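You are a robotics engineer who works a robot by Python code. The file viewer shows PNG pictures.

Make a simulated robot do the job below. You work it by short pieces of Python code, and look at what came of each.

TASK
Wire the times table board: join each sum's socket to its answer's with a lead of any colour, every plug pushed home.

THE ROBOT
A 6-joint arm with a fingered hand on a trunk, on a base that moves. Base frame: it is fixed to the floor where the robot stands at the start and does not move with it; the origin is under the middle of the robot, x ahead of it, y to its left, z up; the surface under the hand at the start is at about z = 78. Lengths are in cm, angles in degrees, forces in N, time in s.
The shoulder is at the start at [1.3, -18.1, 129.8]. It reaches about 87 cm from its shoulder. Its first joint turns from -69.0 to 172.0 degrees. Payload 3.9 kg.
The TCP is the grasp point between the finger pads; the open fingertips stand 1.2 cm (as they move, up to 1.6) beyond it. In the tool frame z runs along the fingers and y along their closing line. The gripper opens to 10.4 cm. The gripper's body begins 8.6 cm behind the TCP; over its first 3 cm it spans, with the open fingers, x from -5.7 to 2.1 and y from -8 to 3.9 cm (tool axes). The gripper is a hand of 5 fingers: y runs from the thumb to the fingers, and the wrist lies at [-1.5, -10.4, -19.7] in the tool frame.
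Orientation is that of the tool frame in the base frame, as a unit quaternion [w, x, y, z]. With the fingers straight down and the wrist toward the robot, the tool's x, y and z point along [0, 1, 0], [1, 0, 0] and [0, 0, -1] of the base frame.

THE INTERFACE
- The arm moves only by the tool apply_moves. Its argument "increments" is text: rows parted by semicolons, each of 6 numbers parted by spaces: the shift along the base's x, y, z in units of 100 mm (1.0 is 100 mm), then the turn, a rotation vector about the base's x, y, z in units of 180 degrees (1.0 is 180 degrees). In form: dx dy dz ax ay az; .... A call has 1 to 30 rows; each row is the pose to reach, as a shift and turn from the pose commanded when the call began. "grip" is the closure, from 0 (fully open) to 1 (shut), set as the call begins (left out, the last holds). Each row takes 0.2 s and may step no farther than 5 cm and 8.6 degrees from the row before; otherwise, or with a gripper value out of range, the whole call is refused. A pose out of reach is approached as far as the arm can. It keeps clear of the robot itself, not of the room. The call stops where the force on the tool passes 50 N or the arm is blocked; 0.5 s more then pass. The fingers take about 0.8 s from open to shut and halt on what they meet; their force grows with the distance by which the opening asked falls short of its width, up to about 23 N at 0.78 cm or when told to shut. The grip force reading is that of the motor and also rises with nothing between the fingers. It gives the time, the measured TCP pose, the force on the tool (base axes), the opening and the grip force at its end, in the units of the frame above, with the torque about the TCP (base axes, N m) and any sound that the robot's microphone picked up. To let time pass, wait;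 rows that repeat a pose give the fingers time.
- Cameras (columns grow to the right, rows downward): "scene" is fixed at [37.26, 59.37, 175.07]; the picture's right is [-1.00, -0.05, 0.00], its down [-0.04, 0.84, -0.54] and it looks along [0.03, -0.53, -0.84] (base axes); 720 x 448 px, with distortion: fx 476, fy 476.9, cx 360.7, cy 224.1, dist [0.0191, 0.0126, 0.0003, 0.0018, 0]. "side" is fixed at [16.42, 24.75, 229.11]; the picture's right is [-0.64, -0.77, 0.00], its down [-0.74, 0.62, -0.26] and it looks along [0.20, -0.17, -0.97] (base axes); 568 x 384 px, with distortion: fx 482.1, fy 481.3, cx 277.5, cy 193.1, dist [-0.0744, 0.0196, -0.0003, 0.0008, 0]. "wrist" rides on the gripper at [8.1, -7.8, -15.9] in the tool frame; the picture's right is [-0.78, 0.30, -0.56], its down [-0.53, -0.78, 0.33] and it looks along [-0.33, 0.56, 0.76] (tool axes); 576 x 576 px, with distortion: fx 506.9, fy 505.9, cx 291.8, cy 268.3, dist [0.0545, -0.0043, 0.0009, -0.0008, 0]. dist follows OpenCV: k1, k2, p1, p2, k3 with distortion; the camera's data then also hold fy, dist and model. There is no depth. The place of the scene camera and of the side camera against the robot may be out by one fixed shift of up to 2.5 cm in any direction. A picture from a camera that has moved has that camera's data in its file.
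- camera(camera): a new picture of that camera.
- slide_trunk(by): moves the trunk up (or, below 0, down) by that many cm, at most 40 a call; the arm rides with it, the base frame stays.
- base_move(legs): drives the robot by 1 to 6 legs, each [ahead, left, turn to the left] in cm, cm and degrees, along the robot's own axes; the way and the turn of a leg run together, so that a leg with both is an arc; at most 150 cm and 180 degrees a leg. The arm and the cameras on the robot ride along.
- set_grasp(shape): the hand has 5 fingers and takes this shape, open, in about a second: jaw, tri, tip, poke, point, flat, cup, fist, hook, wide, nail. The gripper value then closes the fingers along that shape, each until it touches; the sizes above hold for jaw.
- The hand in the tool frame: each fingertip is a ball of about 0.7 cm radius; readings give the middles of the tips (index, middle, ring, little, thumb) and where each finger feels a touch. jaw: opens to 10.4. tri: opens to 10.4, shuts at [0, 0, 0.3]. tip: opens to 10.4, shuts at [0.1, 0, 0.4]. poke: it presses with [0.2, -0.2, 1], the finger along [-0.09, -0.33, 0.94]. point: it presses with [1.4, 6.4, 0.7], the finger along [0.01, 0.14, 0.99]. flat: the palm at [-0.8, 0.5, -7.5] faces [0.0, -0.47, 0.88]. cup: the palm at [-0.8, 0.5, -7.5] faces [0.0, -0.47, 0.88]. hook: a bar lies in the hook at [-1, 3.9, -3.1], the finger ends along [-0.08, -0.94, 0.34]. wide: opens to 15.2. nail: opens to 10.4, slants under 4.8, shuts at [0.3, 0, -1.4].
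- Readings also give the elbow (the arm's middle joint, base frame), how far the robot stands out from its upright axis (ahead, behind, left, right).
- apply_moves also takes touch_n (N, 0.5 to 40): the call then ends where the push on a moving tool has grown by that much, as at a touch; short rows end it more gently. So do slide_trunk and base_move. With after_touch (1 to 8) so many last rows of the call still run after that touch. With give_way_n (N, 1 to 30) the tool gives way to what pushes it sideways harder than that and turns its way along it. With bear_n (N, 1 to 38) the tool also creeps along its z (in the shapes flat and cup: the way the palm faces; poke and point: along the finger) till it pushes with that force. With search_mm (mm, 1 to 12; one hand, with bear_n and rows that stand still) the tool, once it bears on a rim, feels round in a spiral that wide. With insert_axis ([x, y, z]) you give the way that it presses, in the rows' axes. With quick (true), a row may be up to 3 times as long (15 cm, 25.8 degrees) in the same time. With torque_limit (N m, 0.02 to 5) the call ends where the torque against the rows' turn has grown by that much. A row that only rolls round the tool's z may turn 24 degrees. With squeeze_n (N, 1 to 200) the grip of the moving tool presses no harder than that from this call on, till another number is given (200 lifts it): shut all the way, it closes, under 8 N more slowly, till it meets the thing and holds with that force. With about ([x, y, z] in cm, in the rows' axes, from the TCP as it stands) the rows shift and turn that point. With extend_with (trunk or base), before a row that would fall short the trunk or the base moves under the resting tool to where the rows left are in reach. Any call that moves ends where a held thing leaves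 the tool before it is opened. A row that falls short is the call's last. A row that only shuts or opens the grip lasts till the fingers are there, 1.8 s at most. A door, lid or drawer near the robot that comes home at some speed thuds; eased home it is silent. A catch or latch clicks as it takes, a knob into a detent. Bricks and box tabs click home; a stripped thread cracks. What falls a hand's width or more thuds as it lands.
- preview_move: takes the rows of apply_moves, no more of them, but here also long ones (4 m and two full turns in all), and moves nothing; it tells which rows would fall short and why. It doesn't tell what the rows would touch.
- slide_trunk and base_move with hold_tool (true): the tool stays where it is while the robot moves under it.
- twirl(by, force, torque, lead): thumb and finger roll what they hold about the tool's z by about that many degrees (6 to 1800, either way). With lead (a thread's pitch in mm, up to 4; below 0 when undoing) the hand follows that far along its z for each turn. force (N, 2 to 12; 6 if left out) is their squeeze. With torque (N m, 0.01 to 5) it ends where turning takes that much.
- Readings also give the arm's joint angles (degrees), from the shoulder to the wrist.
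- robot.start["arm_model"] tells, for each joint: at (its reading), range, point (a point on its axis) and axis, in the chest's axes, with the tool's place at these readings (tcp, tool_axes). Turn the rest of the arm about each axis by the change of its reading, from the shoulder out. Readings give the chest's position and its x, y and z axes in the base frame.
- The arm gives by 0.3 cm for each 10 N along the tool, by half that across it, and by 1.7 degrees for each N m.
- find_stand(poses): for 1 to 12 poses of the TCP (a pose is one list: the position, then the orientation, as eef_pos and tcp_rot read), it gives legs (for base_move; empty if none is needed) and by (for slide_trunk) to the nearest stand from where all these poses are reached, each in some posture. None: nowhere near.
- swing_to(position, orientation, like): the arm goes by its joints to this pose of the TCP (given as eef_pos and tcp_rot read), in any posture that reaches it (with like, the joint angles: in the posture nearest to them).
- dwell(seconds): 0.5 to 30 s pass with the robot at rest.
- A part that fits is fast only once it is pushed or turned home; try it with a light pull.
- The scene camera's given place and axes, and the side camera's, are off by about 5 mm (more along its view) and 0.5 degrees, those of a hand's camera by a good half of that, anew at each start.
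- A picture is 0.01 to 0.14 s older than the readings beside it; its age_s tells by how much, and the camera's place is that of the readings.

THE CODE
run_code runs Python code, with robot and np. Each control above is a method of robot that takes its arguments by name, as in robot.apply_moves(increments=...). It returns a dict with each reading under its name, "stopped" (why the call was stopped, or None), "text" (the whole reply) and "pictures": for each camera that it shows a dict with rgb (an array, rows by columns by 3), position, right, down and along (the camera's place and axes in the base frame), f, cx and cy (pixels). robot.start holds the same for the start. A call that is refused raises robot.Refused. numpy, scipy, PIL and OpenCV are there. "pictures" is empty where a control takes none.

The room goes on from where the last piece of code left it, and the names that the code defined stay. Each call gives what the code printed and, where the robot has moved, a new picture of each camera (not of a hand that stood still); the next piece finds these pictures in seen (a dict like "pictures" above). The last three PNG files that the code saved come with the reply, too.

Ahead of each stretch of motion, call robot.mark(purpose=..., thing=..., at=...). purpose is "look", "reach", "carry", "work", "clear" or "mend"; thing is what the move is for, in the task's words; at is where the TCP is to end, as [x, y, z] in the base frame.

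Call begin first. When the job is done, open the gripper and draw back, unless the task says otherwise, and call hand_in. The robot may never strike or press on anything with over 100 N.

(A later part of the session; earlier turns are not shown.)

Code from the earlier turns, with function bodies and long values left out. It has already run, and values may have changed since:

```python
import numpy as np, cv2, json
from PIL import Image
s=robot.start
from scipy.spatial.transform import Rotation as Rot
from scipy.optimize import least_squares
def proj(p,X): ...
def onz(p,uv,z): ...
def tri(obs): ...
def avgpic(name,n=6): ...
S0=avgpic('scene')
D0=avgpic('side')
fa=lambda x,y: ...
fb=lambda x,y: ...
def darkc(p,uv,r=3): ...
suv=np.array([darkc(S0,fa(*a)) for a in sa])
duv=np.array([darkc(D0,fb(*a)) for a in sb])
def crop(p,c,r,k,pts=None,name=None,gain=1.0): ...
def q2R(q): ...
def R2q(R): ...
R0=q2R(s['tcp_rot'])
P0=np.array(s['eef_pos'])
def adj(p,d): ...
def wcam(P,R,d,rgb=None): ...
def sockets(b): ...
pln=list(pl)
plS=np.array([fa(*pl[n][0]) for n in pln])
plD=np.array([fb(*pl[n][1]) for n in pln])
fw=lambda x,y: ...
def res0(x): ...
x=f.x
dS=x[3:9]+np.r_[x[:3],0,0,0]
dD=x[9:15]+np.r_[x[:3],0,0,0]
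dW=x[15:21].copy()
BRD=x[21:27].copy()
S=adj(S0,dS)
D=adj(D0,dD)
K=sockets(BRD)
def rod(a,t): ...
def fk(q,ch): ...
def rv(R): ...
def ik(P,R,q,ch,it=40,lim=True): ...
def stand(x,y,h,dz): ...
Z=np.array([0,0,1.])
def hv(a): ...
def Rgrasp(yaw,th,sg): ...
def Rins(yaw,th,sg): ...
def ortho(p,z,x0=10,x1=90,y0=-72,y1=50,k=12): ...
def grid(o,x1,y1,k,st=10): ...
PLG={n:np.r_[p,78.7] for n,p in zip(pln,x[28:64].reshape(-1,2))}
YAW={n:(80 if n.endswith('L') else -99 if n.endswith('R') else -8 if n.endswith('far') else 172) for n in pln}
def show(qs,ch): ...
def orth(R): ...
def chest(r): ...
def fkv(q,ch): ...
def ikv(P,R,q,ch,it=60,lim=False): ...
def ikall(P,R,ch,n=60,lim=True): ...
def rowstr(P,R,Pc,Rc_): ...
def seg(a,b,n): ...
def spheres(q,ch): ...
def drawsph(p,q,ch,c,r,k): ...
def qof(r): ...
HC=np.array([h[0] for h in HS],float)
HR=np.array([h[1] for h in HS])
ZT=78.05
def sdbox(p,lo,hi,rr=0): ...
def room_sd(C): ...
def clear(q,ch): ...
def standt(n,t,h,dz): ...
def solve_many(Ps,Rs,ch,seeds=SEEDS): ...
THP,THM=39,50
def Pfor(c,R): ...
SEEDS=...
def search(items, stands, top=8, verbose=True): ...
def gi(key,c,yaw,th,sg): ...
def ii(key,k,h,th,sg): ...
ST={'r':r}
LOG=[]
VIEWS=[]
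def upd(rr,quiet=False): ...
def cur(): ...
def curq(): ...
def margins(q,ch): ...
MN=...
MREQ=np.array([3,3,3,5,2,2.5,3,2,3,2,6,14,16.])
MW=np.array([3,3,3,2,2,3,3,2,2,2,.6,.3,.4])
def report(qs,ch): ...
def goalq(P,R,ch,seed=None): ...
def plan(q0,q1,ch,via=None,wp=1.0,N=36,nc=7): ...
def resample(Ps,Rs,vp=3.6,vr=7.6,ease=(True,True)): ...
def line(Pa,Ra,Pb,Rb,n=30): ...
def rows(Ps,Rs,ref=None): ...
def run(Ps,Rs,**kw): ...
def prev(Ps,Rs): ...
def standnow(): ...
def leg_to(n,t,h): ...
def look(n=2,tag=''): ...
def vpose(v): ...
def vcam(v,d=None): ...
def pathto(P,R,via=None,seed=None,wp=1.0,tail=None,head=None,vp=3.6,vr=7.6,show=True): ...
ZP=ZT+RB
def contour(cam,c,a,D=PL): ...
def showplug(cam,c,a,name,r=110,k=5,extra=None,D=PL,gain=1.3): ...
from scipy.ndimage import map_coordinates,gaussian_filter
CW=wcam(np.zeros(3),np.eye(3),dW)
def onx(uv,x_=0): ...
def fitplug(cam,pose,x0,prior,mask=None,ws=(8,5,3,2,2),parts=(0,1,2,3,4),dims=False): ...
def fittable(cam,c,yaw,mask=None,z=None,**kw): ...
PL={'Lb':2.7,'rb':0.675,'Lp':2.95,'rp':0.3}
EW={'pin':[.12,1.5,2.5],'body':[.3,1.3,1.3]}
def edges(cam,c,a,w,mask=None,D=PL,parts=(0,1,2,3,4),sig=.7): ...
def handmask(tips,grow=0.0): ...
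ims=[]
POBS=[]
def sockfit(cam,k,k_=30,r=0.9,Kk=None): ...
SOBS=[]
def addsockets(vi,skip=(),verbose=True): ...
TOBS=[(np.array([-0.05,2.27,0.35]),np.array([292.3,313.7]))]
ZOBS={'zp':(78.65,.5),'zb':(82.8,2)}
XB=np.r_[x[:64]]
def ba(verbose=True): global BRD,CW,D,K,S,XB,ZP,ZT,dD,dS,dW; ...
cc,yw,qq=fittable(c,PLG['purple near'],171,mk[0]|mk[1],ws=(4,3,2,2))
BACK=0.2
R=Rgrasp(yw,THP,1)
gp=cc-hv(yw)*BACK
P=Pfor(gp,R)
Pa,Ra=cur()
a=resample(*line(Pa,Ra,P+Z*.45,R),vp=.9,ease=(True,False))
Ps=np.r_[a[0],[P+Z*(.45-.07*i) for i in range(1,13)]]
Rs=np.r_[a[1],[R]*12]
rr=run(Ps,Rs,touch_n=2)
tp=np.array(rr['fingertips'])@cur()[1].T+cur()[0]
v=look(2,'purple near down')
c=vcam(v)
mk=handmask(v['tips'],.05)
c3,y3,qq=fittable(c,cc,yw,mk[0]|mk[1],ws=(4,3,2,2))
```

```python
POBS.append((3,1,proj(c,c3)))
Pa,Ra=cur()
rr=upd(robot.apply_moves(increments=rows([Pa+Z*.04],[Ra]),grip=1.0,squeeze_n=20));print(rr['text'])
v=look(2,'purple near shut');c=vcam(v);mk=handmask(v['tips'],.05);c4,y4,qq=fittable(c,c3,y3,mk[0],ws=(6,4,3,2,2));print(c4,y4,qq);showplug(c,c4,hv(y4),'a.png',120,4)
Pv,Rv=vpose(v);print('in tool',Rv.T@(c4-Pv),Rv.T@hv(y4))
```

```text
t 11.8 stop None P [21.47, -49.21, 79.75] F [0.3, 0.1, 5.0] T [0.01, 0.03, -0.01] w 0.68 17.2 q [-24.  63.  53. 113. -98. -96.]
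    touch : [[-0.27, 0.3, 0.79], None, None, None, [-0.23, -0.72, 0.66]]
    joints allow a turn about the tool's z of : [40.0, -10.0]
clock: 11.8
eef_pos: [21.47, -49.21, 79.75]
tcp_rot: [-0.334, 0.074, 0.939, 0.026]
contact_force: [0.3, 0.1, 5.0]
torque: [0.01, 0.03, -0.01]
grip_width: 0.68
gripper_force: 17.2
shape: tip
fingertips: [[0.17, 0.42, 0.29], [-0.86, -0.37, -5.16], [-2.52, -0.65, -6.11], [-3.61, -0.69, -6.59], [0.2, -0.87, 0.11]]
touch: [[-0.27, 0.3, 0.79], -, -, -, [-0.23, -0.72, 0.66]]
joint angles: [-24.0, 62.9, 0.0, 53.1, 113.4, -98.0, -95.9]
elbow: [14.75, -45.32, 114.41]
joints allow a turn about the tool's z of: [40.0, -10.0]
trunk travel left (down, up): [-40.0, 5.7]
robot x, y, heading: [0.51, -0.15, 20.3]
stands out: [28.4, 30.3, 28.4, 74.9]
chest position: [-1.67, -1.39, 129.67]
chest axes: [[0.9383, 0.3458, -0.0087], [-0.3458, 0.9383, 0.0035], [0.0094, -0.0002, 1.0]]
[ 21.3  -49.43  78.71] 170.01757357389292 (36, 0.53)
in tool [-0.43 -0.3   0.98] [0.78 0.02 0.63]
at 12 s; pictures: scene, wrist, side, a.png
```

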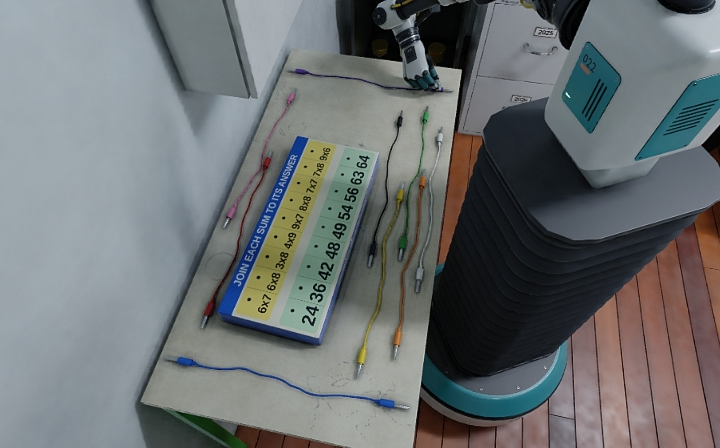

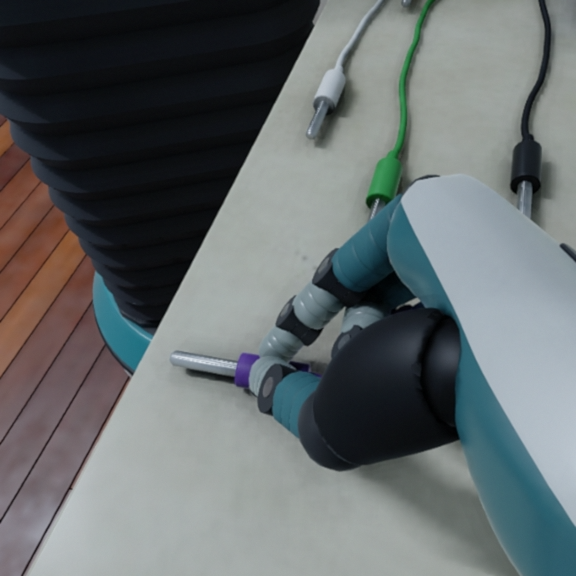

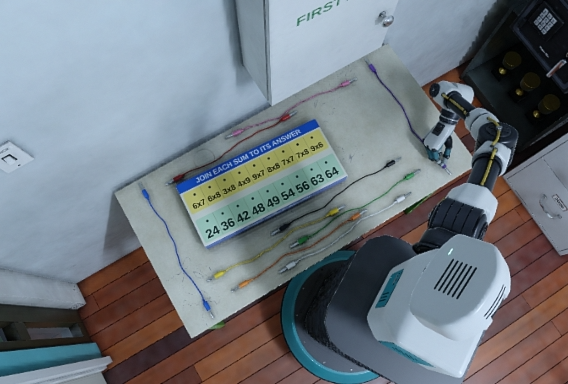

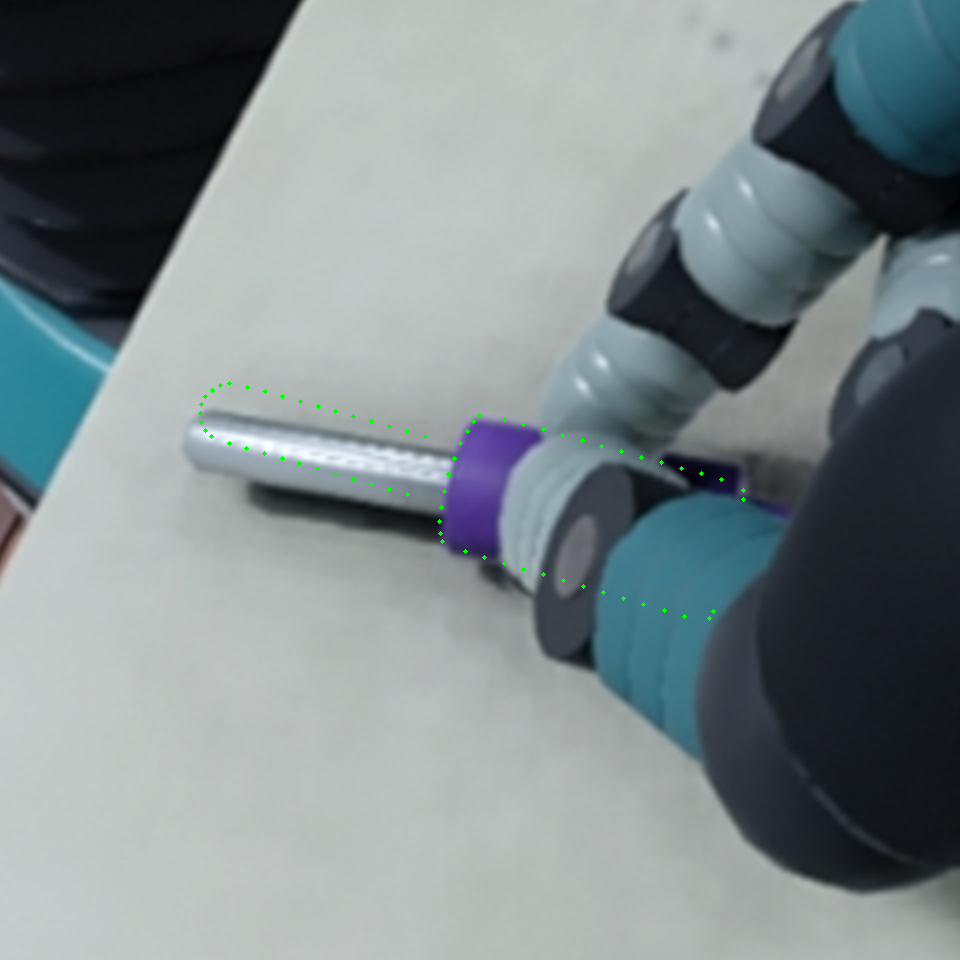

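```python
c4,y4,qq=fittable(c,c4,176,mk[0],ws=(6,4,3,2,2));print(c4,y4,qq)
robot.mark(purpose='mend',thing='near plug of the purple lead',at=[21.6,-49.3,79.2])
Pa,Ra=cur()
rr=upd(robot.apply_moves(increments=rows([Pa],[Ra]),grip=0.76));print(rr['fingertips'],rr.get('touch'))
v=look(2,'reopen');c=vcam(v);mk=handmask(v['tips'],.05);c4,y4,qq=fittable(c,c4,y4,mk[0],ws=(8,6,4,3,2,2));print(c4,y4,qq);showplug(c,c4,hv(y4),'a.png',120,4)
print(np.array(rr['fingertips'])@cur()[1].T+cur()[0])
```

```text
[ 21.29 -49.35  78.71] 175.9887163720954 (54, 0.24)
t 14.0 stop None P [21.62, -49.15, 79.76] F [0.2, -0.3, -0.3] T [0.03, 0.0, -0.03] w 2.6 0.1 q [-24.  63.  54. 114. -98. -96.]
    mean force : [-0.3, -0.11, 1.93]
    joints allow a turn about the tool's z of : [30.0, -10.0]
[[0.0, 2.03, 0.38], [-0.89, -0.42, -4.71], [-2.46, -0.67, -5.52], [-3.7, -0.83, -6.16], [-0.01, -2.01, 0.32]] None
[ 21.34 -49.22  78.71] 175.04447050946615 (70, 0.27)
[[ 21.71 -47.11  79.47]
 [ 25.17 -50.15  82.85]
 [ 26.84 -50.67  82.49]
 [ 28.16 -51.05  82.2 ]
 [ 21.11 -51.1   79.5 ]]
at 14 s; pictures: scene, wrist, side, a.png
```

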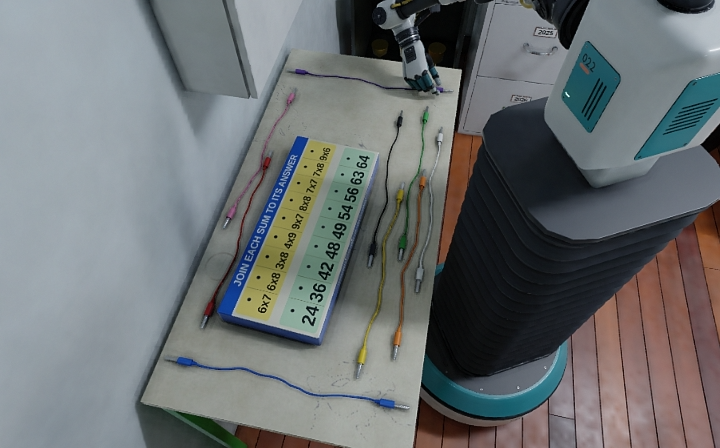

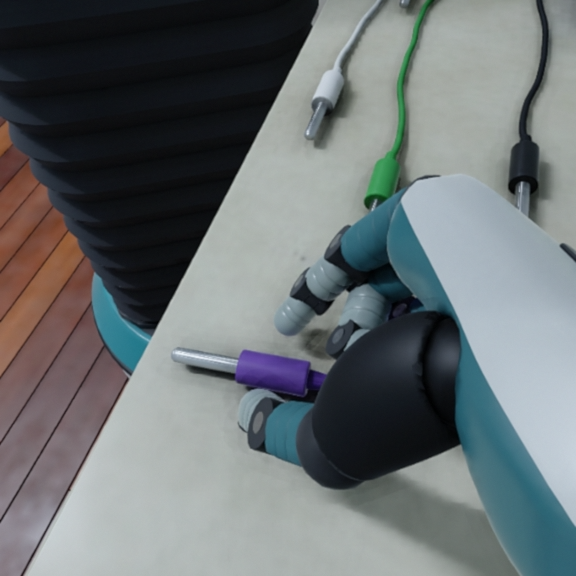

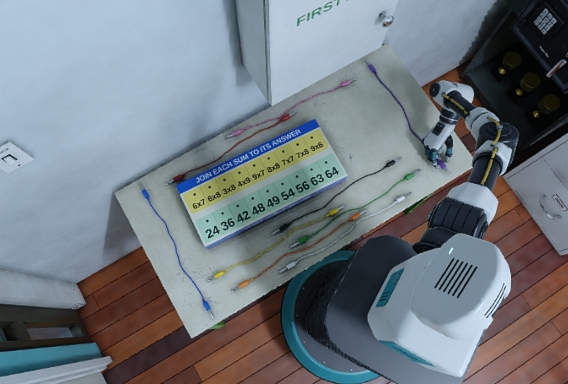

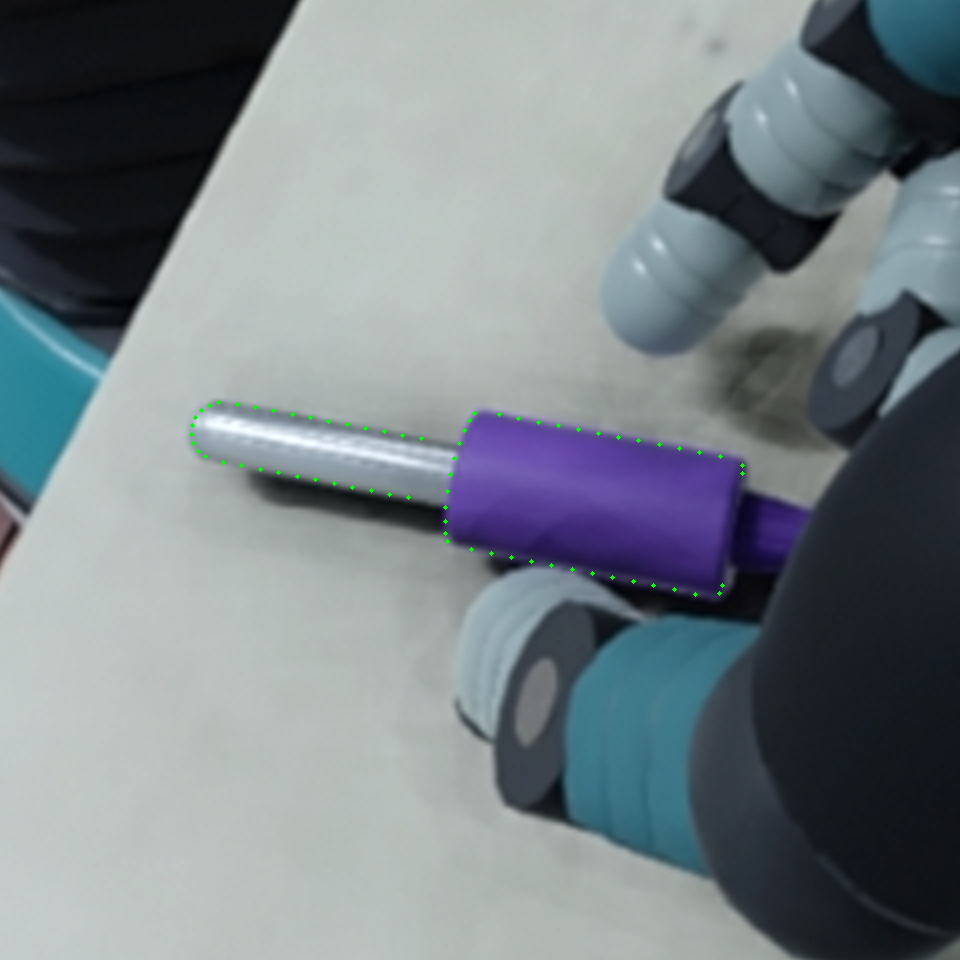

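```python
cc,yw=c4,y4;TIPC=np.array([0.0,0,0.36])
R=Rgrasp(yw,THP,1);P=Pfor(cc-hv(yw)*BACK,R);P[2]=79.32;Pa,Ra=cur()
a=line(Pa,Ra,P,R,4);rr=run(a[0][1:],a[1][1:]);print(P,rr.get('touch'))
Pa,Ra=cur()
rr=upd(robot.apply_moves(increments=rows([Pa],[Ra]),grip=1.0,squeeze_n=5));print(rr['fingertips'])
print(np.array(rr['fingertips'])[[0,4]]@cur()[1].T+cur()[0])
v=look(2,'shut soft');c=vcam(v);mk=handmask(v['tips'],.05);c4,y4,qq=fittable(c,c4,y4,mk[0],ws=(8,6,4,3,2,2));print(c4,y4,qq);showplug(c,c4,hv(y4),'a.png',120,4)
Pv,Rv=vpose(v);print('in tool',Rv.T@(c4-Pv),Rv.T@hv(y4))
```

```text
t 14.9 stop None P [21.8, -49.21, 79.25] F [0.1, 0.7, 2.1] T [0.02, 0.04, -0.02] w 2.61 0.1 q [ -21.   61.   53.  108. -100.  -97.]
    touch : [[-0.53, 2.01, 1.13], None, None, None, [-0.44, -2.19, 1.15]]
    joints allow a turn about the tool's z of : [40.0, -10.0]
[ 21.77 -49.26  79.32] [[-0.53, 2.01, 1.13], None, None, None, [-0.44, -2.19, 1.15]]
t 15.6 stop None P [21.81, -49.23, 79.28] F [0.5, 0.5, 3.7] T [0.03, 0.01, 0.02] w 0.89 0.9 q [ -21.   61.   53.  108. -100.  -97.]
    mean force : [0.2, 0.1, 2.83]
    touch : [[-0.41, 1.3, 1.0], None, None, None, [-0.28, -1.14, 0.92]]
    joints allow a turn about the tool's z of : [40.0, -10.0]
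[[0.09, 1.3, 0.46], [-0.89, -0.42, -4.71], [-2.46, -0.67, -5.52], [-3.7, -0.83, -6.16], [0.1, -1.38, 0.36]]
[[ 21.56 -47.91  78.97]
 [ 21.39 -50.58  79.07]]
[ 21.39 -49.31  78.71] 175.2914778693432 (60, 0.44)
in tool [0.06 0.03 0.64] [ 0.78 -0.01  0.63]
at 16 s; pictures: scene, wrist, side, a.png
```

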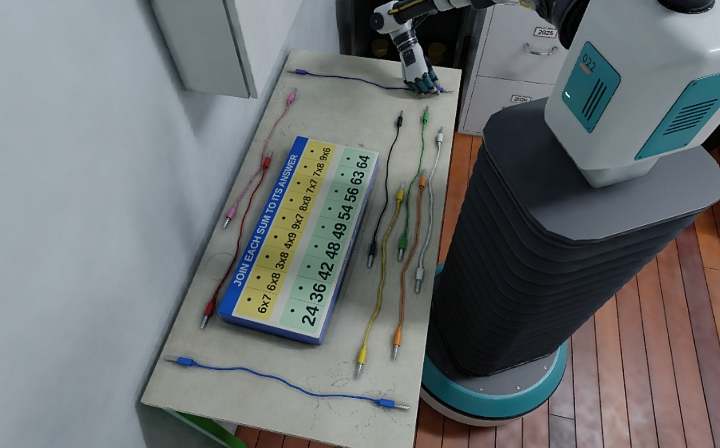

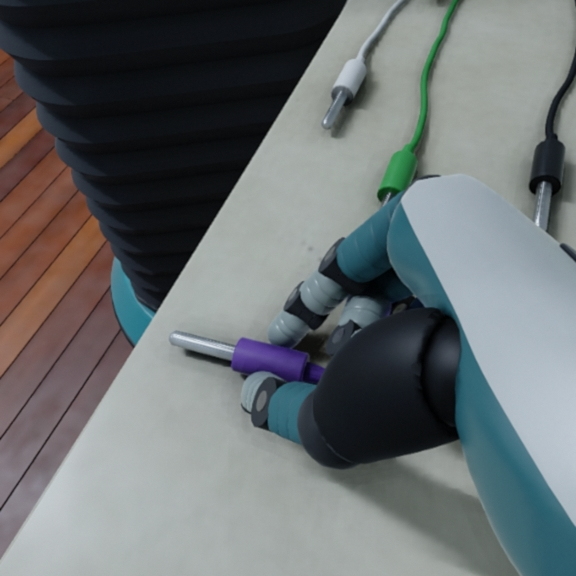

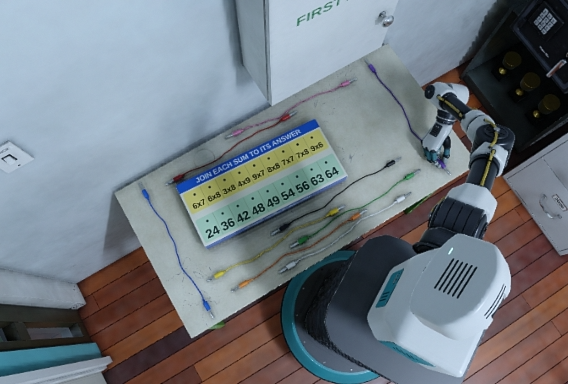

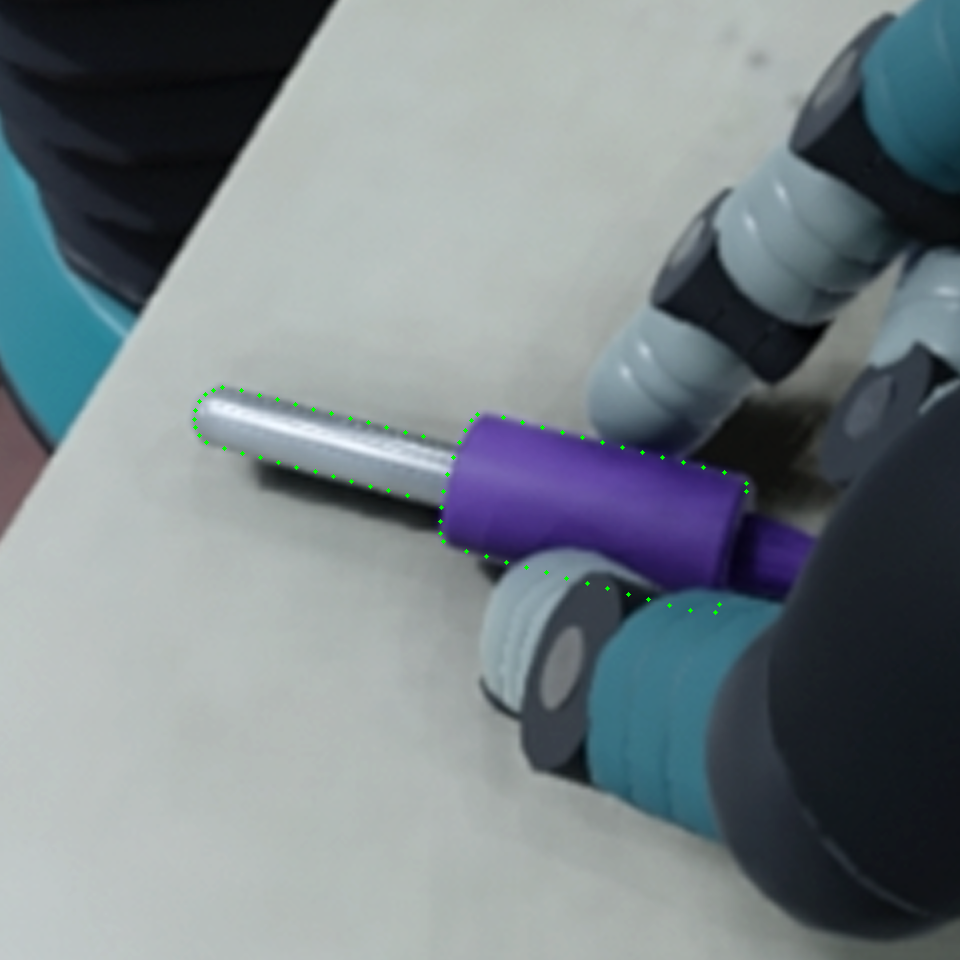

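```python
rr=upd(robot.dwell(seconds=0.5));print(rr['fingertips'])
```

```text
t 16.1 stop None P [21.8, -49.26, 79.24] F [-0.1, -0.7, 2.1] T [0.0, 0.04, 0.0] w 0.9 5.1 q [ -21.   61.   53.  108. -100.  -97.]
    mean force : [-0.1, 0.61, 3.01]
    touch : [[0.1, 0.7, 0.55], None, None, None, [-0.11, -0.86, 0.63]]
[[0.11, 1.15, 0.48], [-0.89, -0.26, -5.03], [-2.51, -0.67, -5.82], [-3.51, -0.8, -6.46], [0.04, -1.17, 0.31]]
at 16 s; pictures: scene, wrist, side
```

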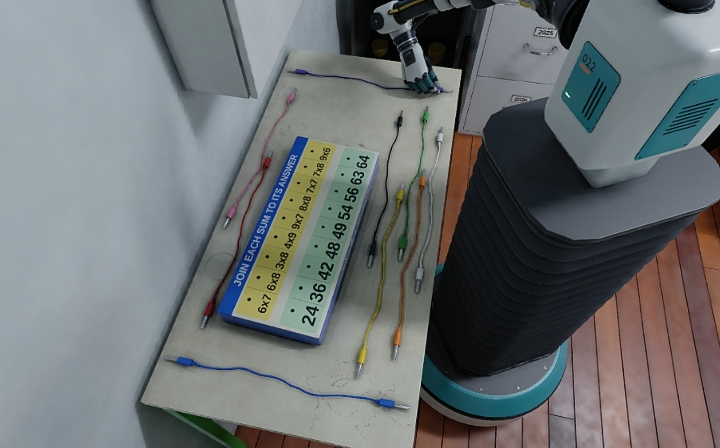

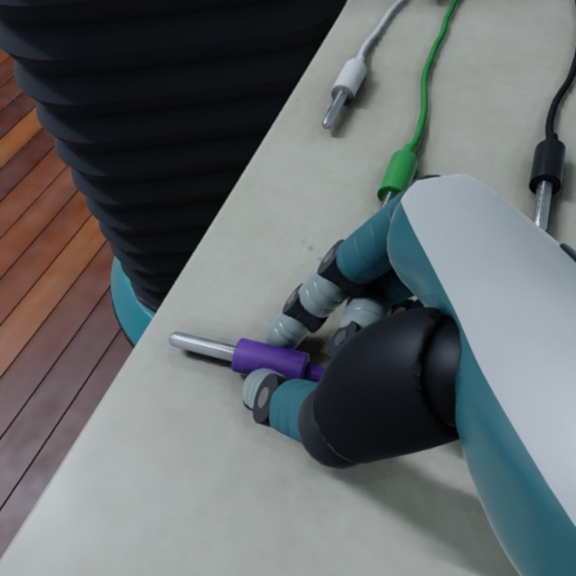

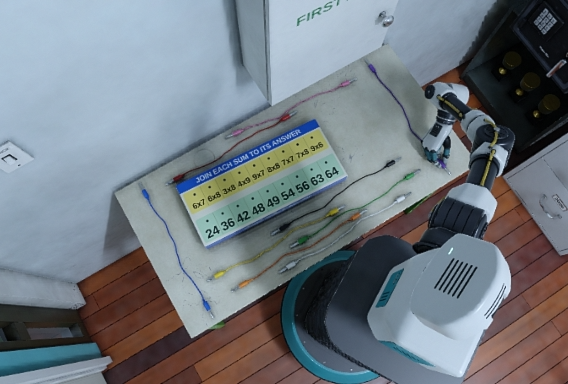

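```python
def handpose(y): 
    th,ps=np.radians(y[3]),np.radians(y[4]);return np.array(y[:3]),np.array([np.cos(th)*np.cos(ps),np.sin(ps),np.sin(th)*np.cos(ps)])
def fithand(v,y0,sg=(.3,.12,.3,15,3),ws=(8,6,4,3,2,2),name='a.png',ref=None):
    cam=wcam(np.zeros(3),np.eye(3),dW,v['rgb']);mk=handmask(v['tips'],.08);ref=np.array(y0 if ref is None else ref)
    y,qq=fitplug(cam,handpose,y0,lambda y:(y-ref)/sg,mk[0],ws=ws);c_,a_=handpose(y)
    print('in hand',y,qq,'tip',c_+a_*(PL['Lb']/2+PL['Lp']),'tips',v['tips'][[0,4]].tolist())
    if name:showplug(cam,c_,a_,name,110,4)
    return y
v=look(2,'held on table');c=vcam(v);mk=handmask(v['tips'],.05);c4,y4,qq=fittable(c,c4,y4,mk[0],ws=(4,3,2,2));Pv,Rv=vpose(v);ct,at=Rv.T@(c4-Pv),Rv.T@hv(y4)
yh0=np.r_[ct,np.degrees(np.arctan2(at[2],at[0])),np.degrees(np.arcsin(at[1]))];print(yh0,qq)
robot.mark(purpose='carry',thing='near plug of the purple lead',at=(K[8]+Z*5).round(1).tolist())
Pa,Ra=cur();rr=run([Pa+Z*h for h in(.4,1.1,2,2.7,3)],[Ra]*5)
v=look(2,'lifted');yh=fithand(v,yh0)
```

```text
[ 0.06 -0.01  0.59 38.97 -0.72] (59, 0.47)
t 17.5 stop None P [21.93, -49.23, 82.17] F [0.1, 0.2, -0.5] T [-0.01, 0.01, 0.0] w 0.88 3.2 q [-32.  69.  61. 120. -94. -96.]
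    touch : [[-0.01, 0.75, 0.49], None, None, None, [0.07, -0.73, 0.56]]
    joints allow a turn about the tool's z of : [20.0, -20.0]
in hand [-0.06  0.04  0.72 35.65 -3.18] (58, 0.24) tip [ 3.43 -0.2   3.23] tips [[0.14, 1.19, 0.43], [-0.02, -1.29, 0.32]]
at 18 s; pictures: scene, wrist, side, a.png
```

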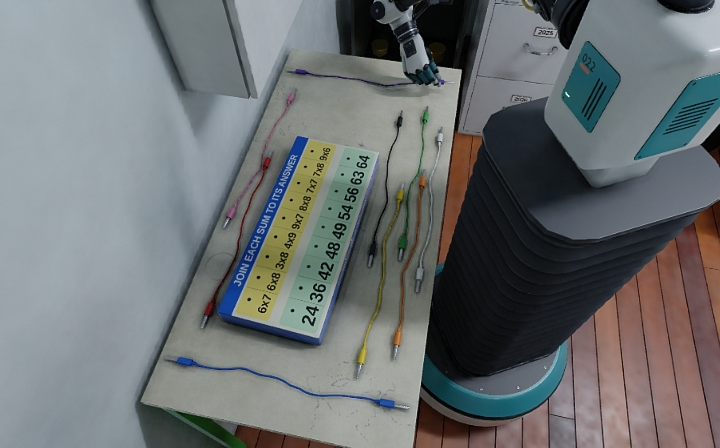

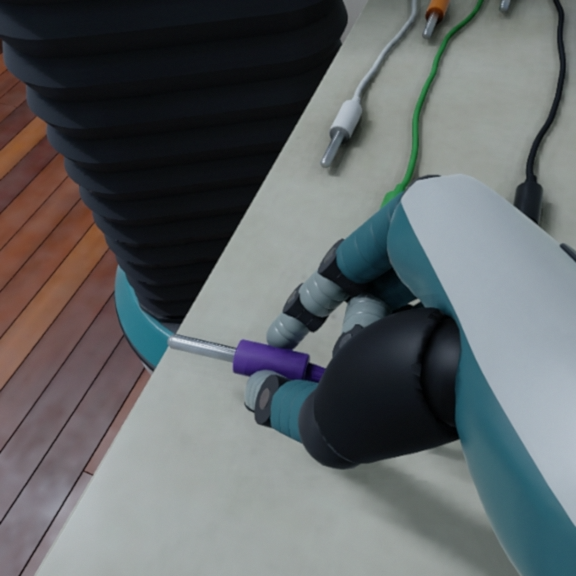

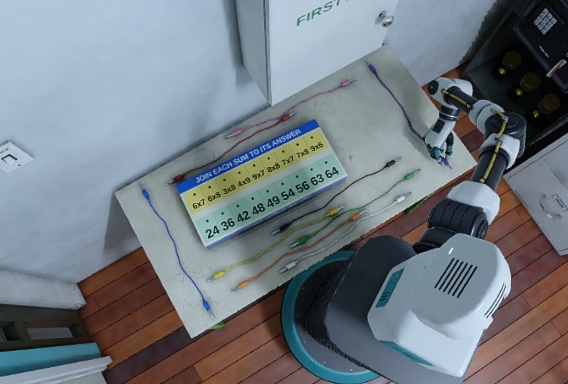

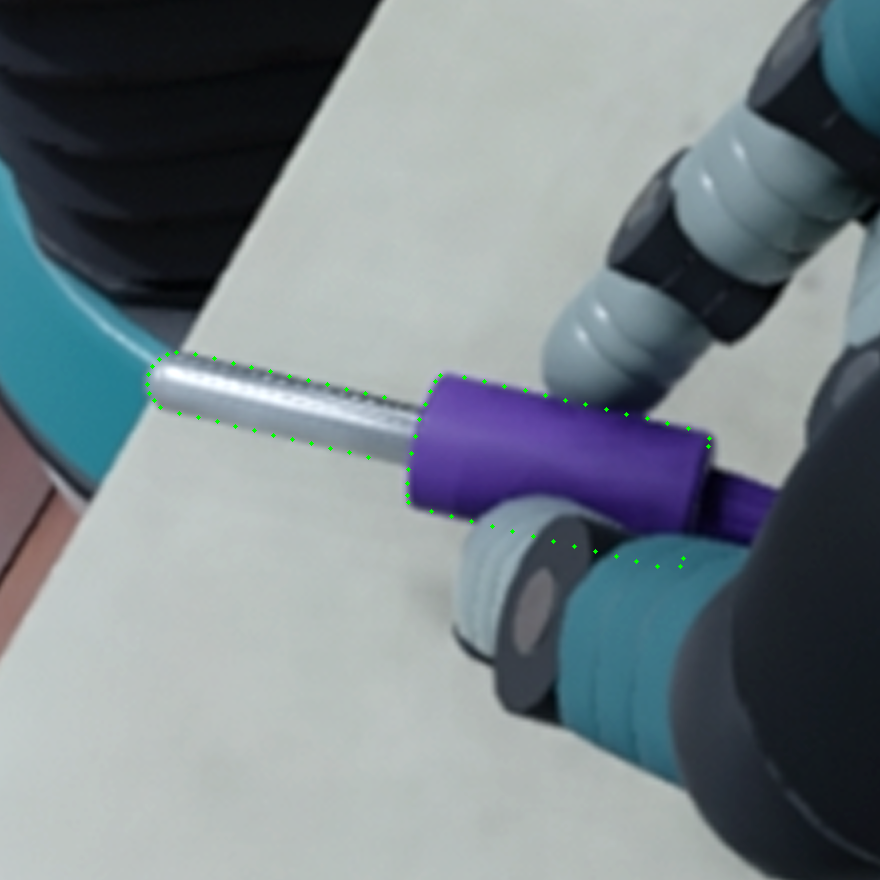

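```python
HC0,HR0=HC.copy(),HR.copy()
def setheld(y):
    global HC,HR
    if y is None:HC,HR=HC0,HR0;return
    c_,a_=handpose(y);HC=np.r_[HC0,[c_,c_+a_*4]];HR=np.r_[HR0,.7,.35]
LT=PL['Lb']/2+PL['Lp']
def inspose(y,k,h,up):
    """tool pose with the held plug upright, its tip 'up' cm over socket k, fingers heading h"""
    c_,a_=handpose(y);sg=1 if a_[0]>0 else -1;R=Rins(h,np.degrees(np.arctan2(a_[2],abs(a_[0]))),sg)
    w=np.cross(R@a_,-Z);R=Rot.from_rotvec(w).as_matrix()@R
    return (K[k] if np.ndim(k)==0 else k)+Z*up-R@(c_+a_*LT),R
ya=fithand(VIEWS[-2],yh0,sg=(.1,.05,.1,3,.3),ws=(3,2,2),name=None);yb=fithand(VIEWS[-1],ya,sg=(.1,.05,.1,8,.3),ws=(3,2,2),name=None)
yh=yb;setheld(yh)
for h in(-20,0,20):
    P,R=inspose(yh,8,h,1.2);P2,_=inspose(yh,8,h,-3);sc,q=solve_many(np.array([P,P2]),np.array([R,R]),chest(ST['r']));print(h,sc,q.round());report(q,chest(ST['r']))
P,R=inspose(yh,8,0,1.2)
pa=pathto(P,R,via=[[30,-47,88],[44,-34,93]],tail=Z*2,vp=3,vr=7);prev(*pa)
c_,a_=handpose(yh);print(np.c_[pa[0],pa[1]@a_].round(1)[::2])
```

```text
in hand [ 0.04  0.    0.61 37.86 -1.04] (59, 0.27) tip [ 3.44 -0.07  3.25] tips [[0.11, 1.15, 0.48], [0.04, -1.17, 0.31]]
in hand [-0.03  0.02  0.67 35.95 -3.  ] (58, 0.26) tip [ 3.44 -0.21  3.19] tips [[0.14, 1.19, 0.43], [-0.02, -1.29, 0.32]]
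-20 [2.09 1.59] [[-22.  33. 113.  11. -25. -43.]
 [-20.  28. 107.  16. -21. -52.]]
arm-table 12.7, arm-wall 28.9, arm-cab 16.9, arm-board 8.0, hand-table 1.9, hand-wall 18.2, hand-cab 14.0, hand-board -3.1, self 6.6, plugs 50.0, joint 30.6, -j6 20.7, elbow 107.0
0 [0.74 1.29] [[ -27.   55.  113.   66.  -14.  -83.]
 [ -22.   48.  107.   78.  -18. -101.]]
arm-table 12.4, arm-wall 26.0, arm-cab 14.3, arm-board 9.5, hand-table 1.9, hand-wall 18.2, hand-cab 14.1, hand-board -3.1, self 11.5, plugs 50.0, joint 30.9, -j6 13.9, elbow 106.8
20 [3.08 3.57] [[ -17.   64.   98.  127.  -36. -142.]
 [ -13.   55.   92.  119.  -42. -143.]]
arm-table 11.3, arm-wall 21.9, arm-cab 9.2, arm-board 11.2, hand-table 1.9, hand-wall 18.2, hand-cab 12.4, hand-board -3.0, self 13.0, plugs 50.0, joint 28.6, -j6 35.8, elbow 91.9
q0 [-30.  68.  60. 118. -96. -96.] q1 [-29.  59. 115.  57. -11. -72.]
arm-table 11.6, arm-wall 17.2, arm-cab 2.9, arm-board 15.2, hand-table 2.9, hand-wall 18.2, hand-cab 7.2, hand-board 2.5, self 13.9, plugs 50.0, joint 18.7, -j6 11.1, elbow 59.6
[[21.9, -49.2, 82.2], [27.0, -48.4, 85.5], [31.7, -46.5, 88.2], [35.5, -42.7, 89.6], [39.1, -38.1, 90.3], [43.9, -33.8, 91.0], [49.0, -29.3, 91.0], [52.8, -24.6, 90.2]]
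22 rows; preview: would fall short: row 9, 10, 11, 12, 13, 14, 15, 16, 17, 18, 19, 20, 21, 22 (row 9: the arm can't take that pose from this posture; short by 2.8 cm and 6.0 degrees; another posture of the arm reaches the last pose; with extend_with the robot looks for a place from which the rows are in reach)
[[ 22.8 -49.1  82.7  -1.    0.    0. ]
 [ 27.  -48.4  85.5  -1.   -0.1   0. ]
 [ 31.8 -46.4  88.3  -1.   -0.2  -0. ]
 [ 35.9 -42.2  89.7  -0.9  -0.4  -0.1]
 [ 39.6 -37.6  90.4  -0.8  -0.4  -0.3]
 [ 44.1 -33.7  91.   -0.7  -0.5  -0.5]
 [ 48.3 -30.1  91.1  -0.6  -0.4  -0.7]
 [ 51.3 -26.8  90.5  -0.5  -0.3  -0.8]
 [ 53.2 -24.   90.1  -0.3  -0.2  -0.9]
 [ 54.2 -21.9  90.4  -0.1  -0.1  -1. ]
 [ 54.3 -21.2  89.6   0.   -0.   -1. ]]
at 18 s; pictures: scene, wrist, side
```

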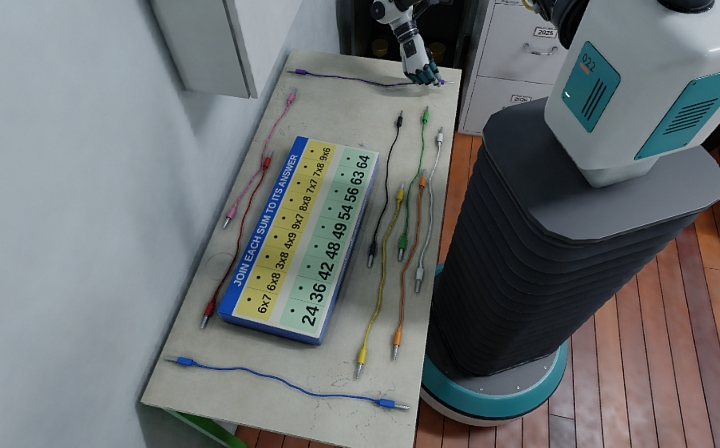

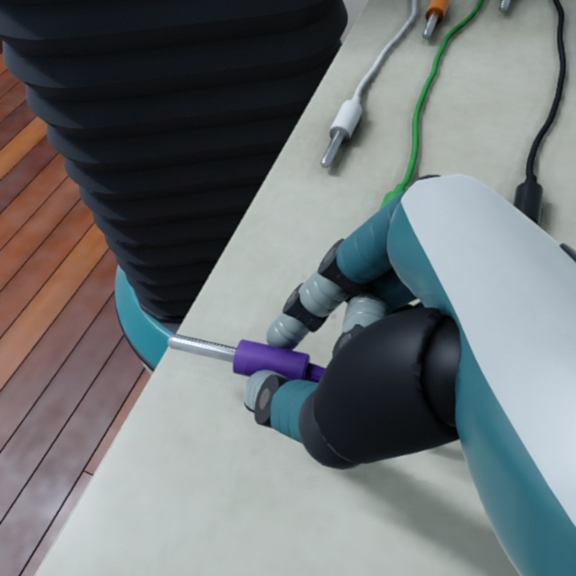

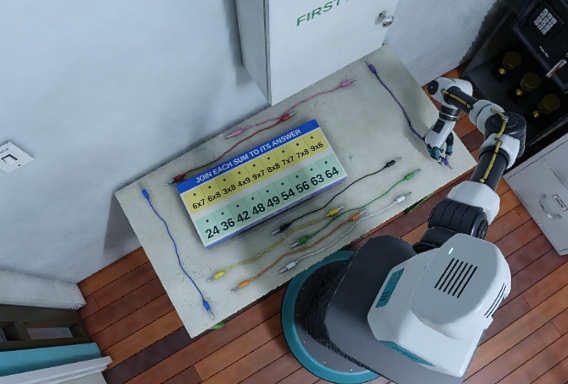

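```python
def detJ(q,ch):
    p,r_,pts,ax=fkv(np.atleast_2d(q),ch);J=np.concatenate([np.cross(ax,p[:,None]-pts),ax],2);return np.linalg.det(J)/1e3
ch=chest(ST['r'])
print(np.c_[ST['qs'][::15].round(),detJ(ST['qs'][::15],ch)])
print([float(detJ(qof(l),ch)[0].round(1)) for l in LOG])
print(detJ(np.array([[-22,33,113,11,-25,-43],[-27,55,113,66,-14,-83],[-17,64,98,127,-36,-142],[12,37,40,-20,-40,142],[-12,19,115,58,-54,-109],[19,31,92,71,-78,3],[45,30,38,10,-28,-50],[-10,53,118,83,-55,13]]),ch))
```

```text
[[-30.    68.    60.   118.   -96.   -96.   -15.12]
 [-30.    72.    66.   118.   -94.   -92.   -13.65]
 [-30.    77.    72.   117.   -92.   -89.   -11.39]
 [-30.    81.    79.   116.   -89.   -86.    -8.84]
 [-30.    84.    85.   114.   -86.   -83.    -6.45]
 [-30.    87.    92.   112.   -81.   -79.    -4.44]
 [-30.    89.    99.   109.   -76.   -76.    -2.88]
 [-28.    90.   104.   105.   -70.   -73.    -1.74]
 [-27.    90.   109.   100.   -64.   -71.    -1.03]
 [-26.    89.   112.    94.   -57.   -69.    -0.86]
 [-25.    85.   114.    87.   -48.   -68.    -1.28]
 [-26.    79.   115.    79.   -38.   -68.    -2.2 ]
 [-27.    71.   115.    70.   -26.   -69.    -3.19]
 [-29.    62.   115.    60.   -14.   -71.    -3.61]]
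[-11.6, -14.3, -15.0, -15.4, -15.5, -15.6, -15.5, -15.5, -15.0]
[ -8.36  -4.51  -9.42 -14.28 -19.18 -28.35 -10.17 -10.87]
at 18 s; pictures: none, as the robot has not moved
```

```python
_m0=margins
def margins(q,ch): return np.c_[_m0(q,ch),-detJ(q,ch)]
MN=MN[:13]+['det'];MREQ=np.r_[MREQ[:13],7.];MW=np.r_[MW[:13],2.]
def solve_many(Ps,Rs,ch,seeds=None):
    seeds=SEEDS if seeds is None else seeds
    n=len(Ps);k=len(seeds);q=np.tile(seeds,(n,1));q,e=ikv(np.repeat(Ps,k,0),np.repeat(Rs,k,0),q,ch,22);q=(q+180)%360-180
    m=margins(q,ch)
    sc=np.min([m[:,10]/6,(m[:,12]-14)/6,m[:,:4].min(1)/2.5,m[:,8]/2,(m[:,11]-8)/8,m[:,13]/6],0);sc[e>.1]=-9
    sc=sc.reshape(n,k);i=sc.argmax(1);return sc[np.arange(n),i],q.reshape(n,k,6)[np.arange(n),i]
_fp=fitplug
def fitplug(cam,pose,x0,prior,mask=None,ws=(8,5,3,2,2),parts=(0,1,2,3,4),dims=False):
    x_=np.array(x0,float)
    for w in ws:
        e,n,ok,wt=edges(cam,*pose(x_),w,mask,PL,parts);n0=len(e);fs=max(1,w/3);ww=np.ones(ok.sum())
        def rr_(y):
            X=contour(cam,*pose(y),PL)[0]
            return np.full(ok.sum(),9.) if len(X)!=n0 else (((proj(cam,X)-e)*n).sum(1)*wt)[ok]/.7
        for it in range(3):
            sol=least_squares(lambda y:np.r_[rr_(y)*ww*.6,prior(y)],x_,method='lm');x_=sol.x;r_=rr_(x_);ww=1/np.sqrt(1+(r_/fs)**2)
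    return x_,(int(ok.sum()),round(float(np.median(np.abs(r_))*.7),2))
ya=fithand(VIEWS[-2],yh0,sg=(.1,.05,.1,3,.3),ws=(3,2,2),name=None);yb=fithand(VIEWS[-1],ya,sg=(.1,.05,.1,8,1),ws=(3,2,2),name=None)
yh=yb;setheld(yh)
P,R=inspose(yh,8,18,1.2)
pa=pathto(P,R,via=[[30,-47,88],[44,-34,92]],tail=Z*1.5,vp=3,vr=7);prev(*pa)
c_,a_=handpose(yh);print(np.c_[pa[0],pa[1]@a_].round(1)[::2])
```

```text
in hand [ 0.05 -0.01  0.59 38.32 -0.81] (59, 0.29) tip [ 3.43 -0.07  3.26] tips [[0.11, 1.15, 0.48], [0.04, -1.17, 0.31]]
in hand [-0.01 -0.02  0.6  37.32 -2.2 ] (58, 0.26) tip [ 3.41 -0.19  3.21] tips [[0.14, 1.19, 0.43], [-0.02, -1.29, 0.32]]
q0 [-30.  68.  60. 118. -96. -96.] q1 [ -20.   69.  103.  127.  -30. -137.]
arm-table 11.6, arm-wall 17.3, arm-cab 3.0, arm-board 16.0, hand-table 3.0, hand-wall 18.2, hand-cab 7.0, hand-board 2.6, self 14.9, plugs 50.0, joint 18.7, -j6 30.1, elbow 59.6, det 6.4
[[21.9, -49.2, 82.2], [26.8, -48.4, 85.5], [31.4, -46.5, 88.2], [35.6, -43.1, 89.7], [39.7, -38.8, 90.5], [44.0, -34.3, 91.1], [48.1, -29.9, 91.1], [51.7, -25.4, 90.5]]
20 rows; preview: every row is in reach
[[ 22.8 -49.1  82.8  -1.    0.    0. ]
 [ 26.8 -48.4  85.5  -1.   -0.   -0.1]
 [ 31.5 -46.4  88.2  -1.   -0.1  -0.2]
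 [ 35.8 -42.9  89.8  -0.9  -0.2  -0.4]
 [ 39.8 -38.7  90.6  -0.8  -0.2  -0.5]
 [ 43.8 -34.5  91.1  -0.7  -0.2  -0.7]
 [ 47.7 -30.3  91.1  -0.5  -0.2  -0.8]
 [ 50.9 -26.5  90.6  -0.3  -0.1  -0.9]
 [ 53.4 -23.   90.3  -0.1  -0.   -1. ]
 [ 54.4 -21.3  89.5   0.   -0.   -1. ]]
at 18 s; pictures: scene, wrist, side
```

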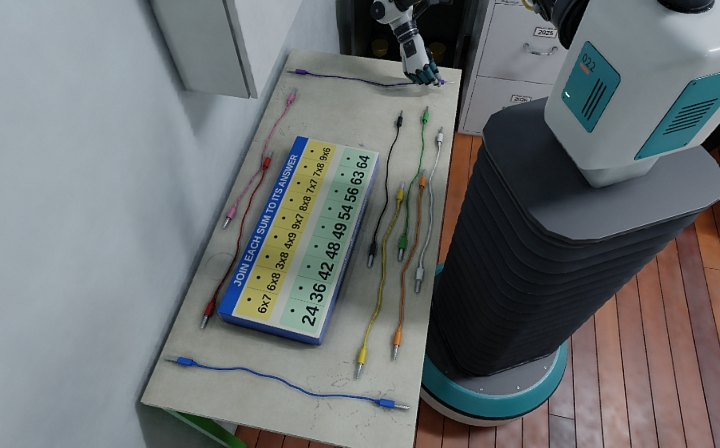

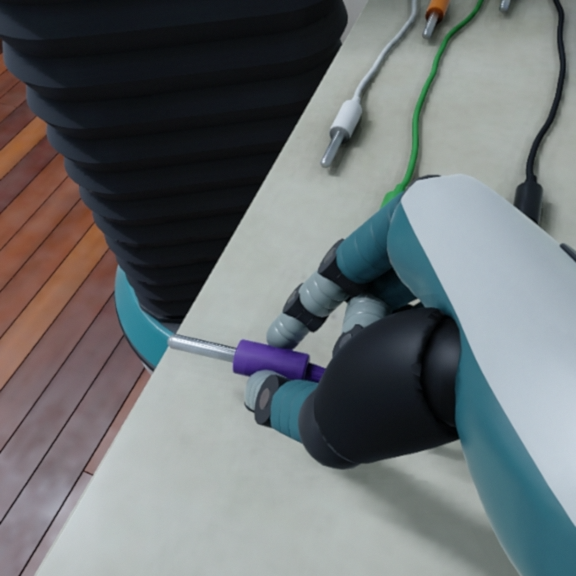

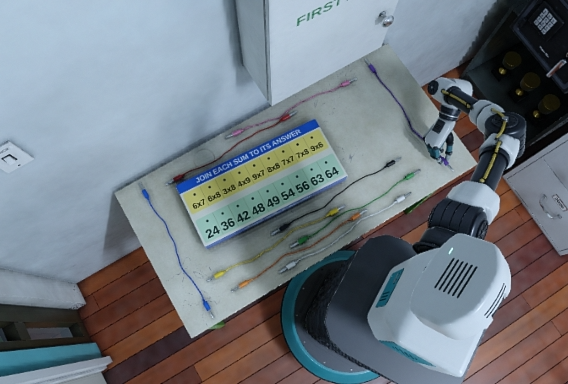

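```python
robot.mark(purpose='carry',thing='near plug of the purple lead',at=P.round(1).tolist())
rr=run(*pa,squeeze_n=7);print(P,np.degrees(Rot.from_matrix(cur()[1]@R.T).as_rotvec()))
v=look(3,'hover S8');yh2=fithand(v,yh,sg=(.15,.06,.15,10,1.5),name='a.png');addsockets(len(VIEWS)-1)
def fixedviews(c_,a_,extra,name='b.png',n=6):
    ims=[]
    for nm,d in(('scene',dS),('side',dD)):
        cam=adj(avgpic(nm,n),d);ST[nm]=cam;o,(x0,y0,k)=crop(cam,proj(cam,c_),32,11,proj(cam,extra),gain=1.2);X,_,_=contour(cam,c_,a_)
        for u in proj(cam,X[::2]):cv2.circle(o,(int(round((u[0]-x0+.5)*k-.5)),int(round((u[1]-y0+.5)*k-.5))),1,(0,255,0),-1)
        ims.append(o)
    Image.fromarray(np.hstack(ims)).save(name)
def inworld(v,y):
    Pv,Rv=vpose(v);c_,a_=handpose(y);return Pv+Rv@c_,Rv@a_
cw,aw=inworld(v,yh2);print('tip-socket',cw+aw*LT-K[8],aw);fixedviews(cw,aw,K)
```

```text
t 20.1 stop stopped in row 11: the held thing left the tool; the commanded pose is now the measured one P [40.52, -37.79, 90.61] F [0.0, -0.4, 0.9] T [0.01, 0.01, -0.03] w 0.0 4.0 q [ -30.   90.   83.  140.  -75. -114.]
    joints allow a turn about the tool's z of : [0.0, -40.0]
    heard : thud
    stopped in row 11 : the held thing left the tool; the commanded pose is now the measured one
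[ 54.4  -21.28  88.8 ] [-12.26  54.65   5.08]
in hand [ 0.01 -0.01  0.59 38.5  -2.26] (2, 0.14) tip [ 3.37 -0.18  3.27] tips [[0.15, 0.67, 0.35], [0.04, -0.64, 0.25]]
sockets {9: [-0.32, -0.5], 10: [-0.27, -0.43], 11: [-0.23, -0.33]}
tip-socket [-17.73 -17.62   4.56] [-0.79 -0.21 -0.57]
at 20 s; pictures: scene, wrist, side, a.png, b.png
```

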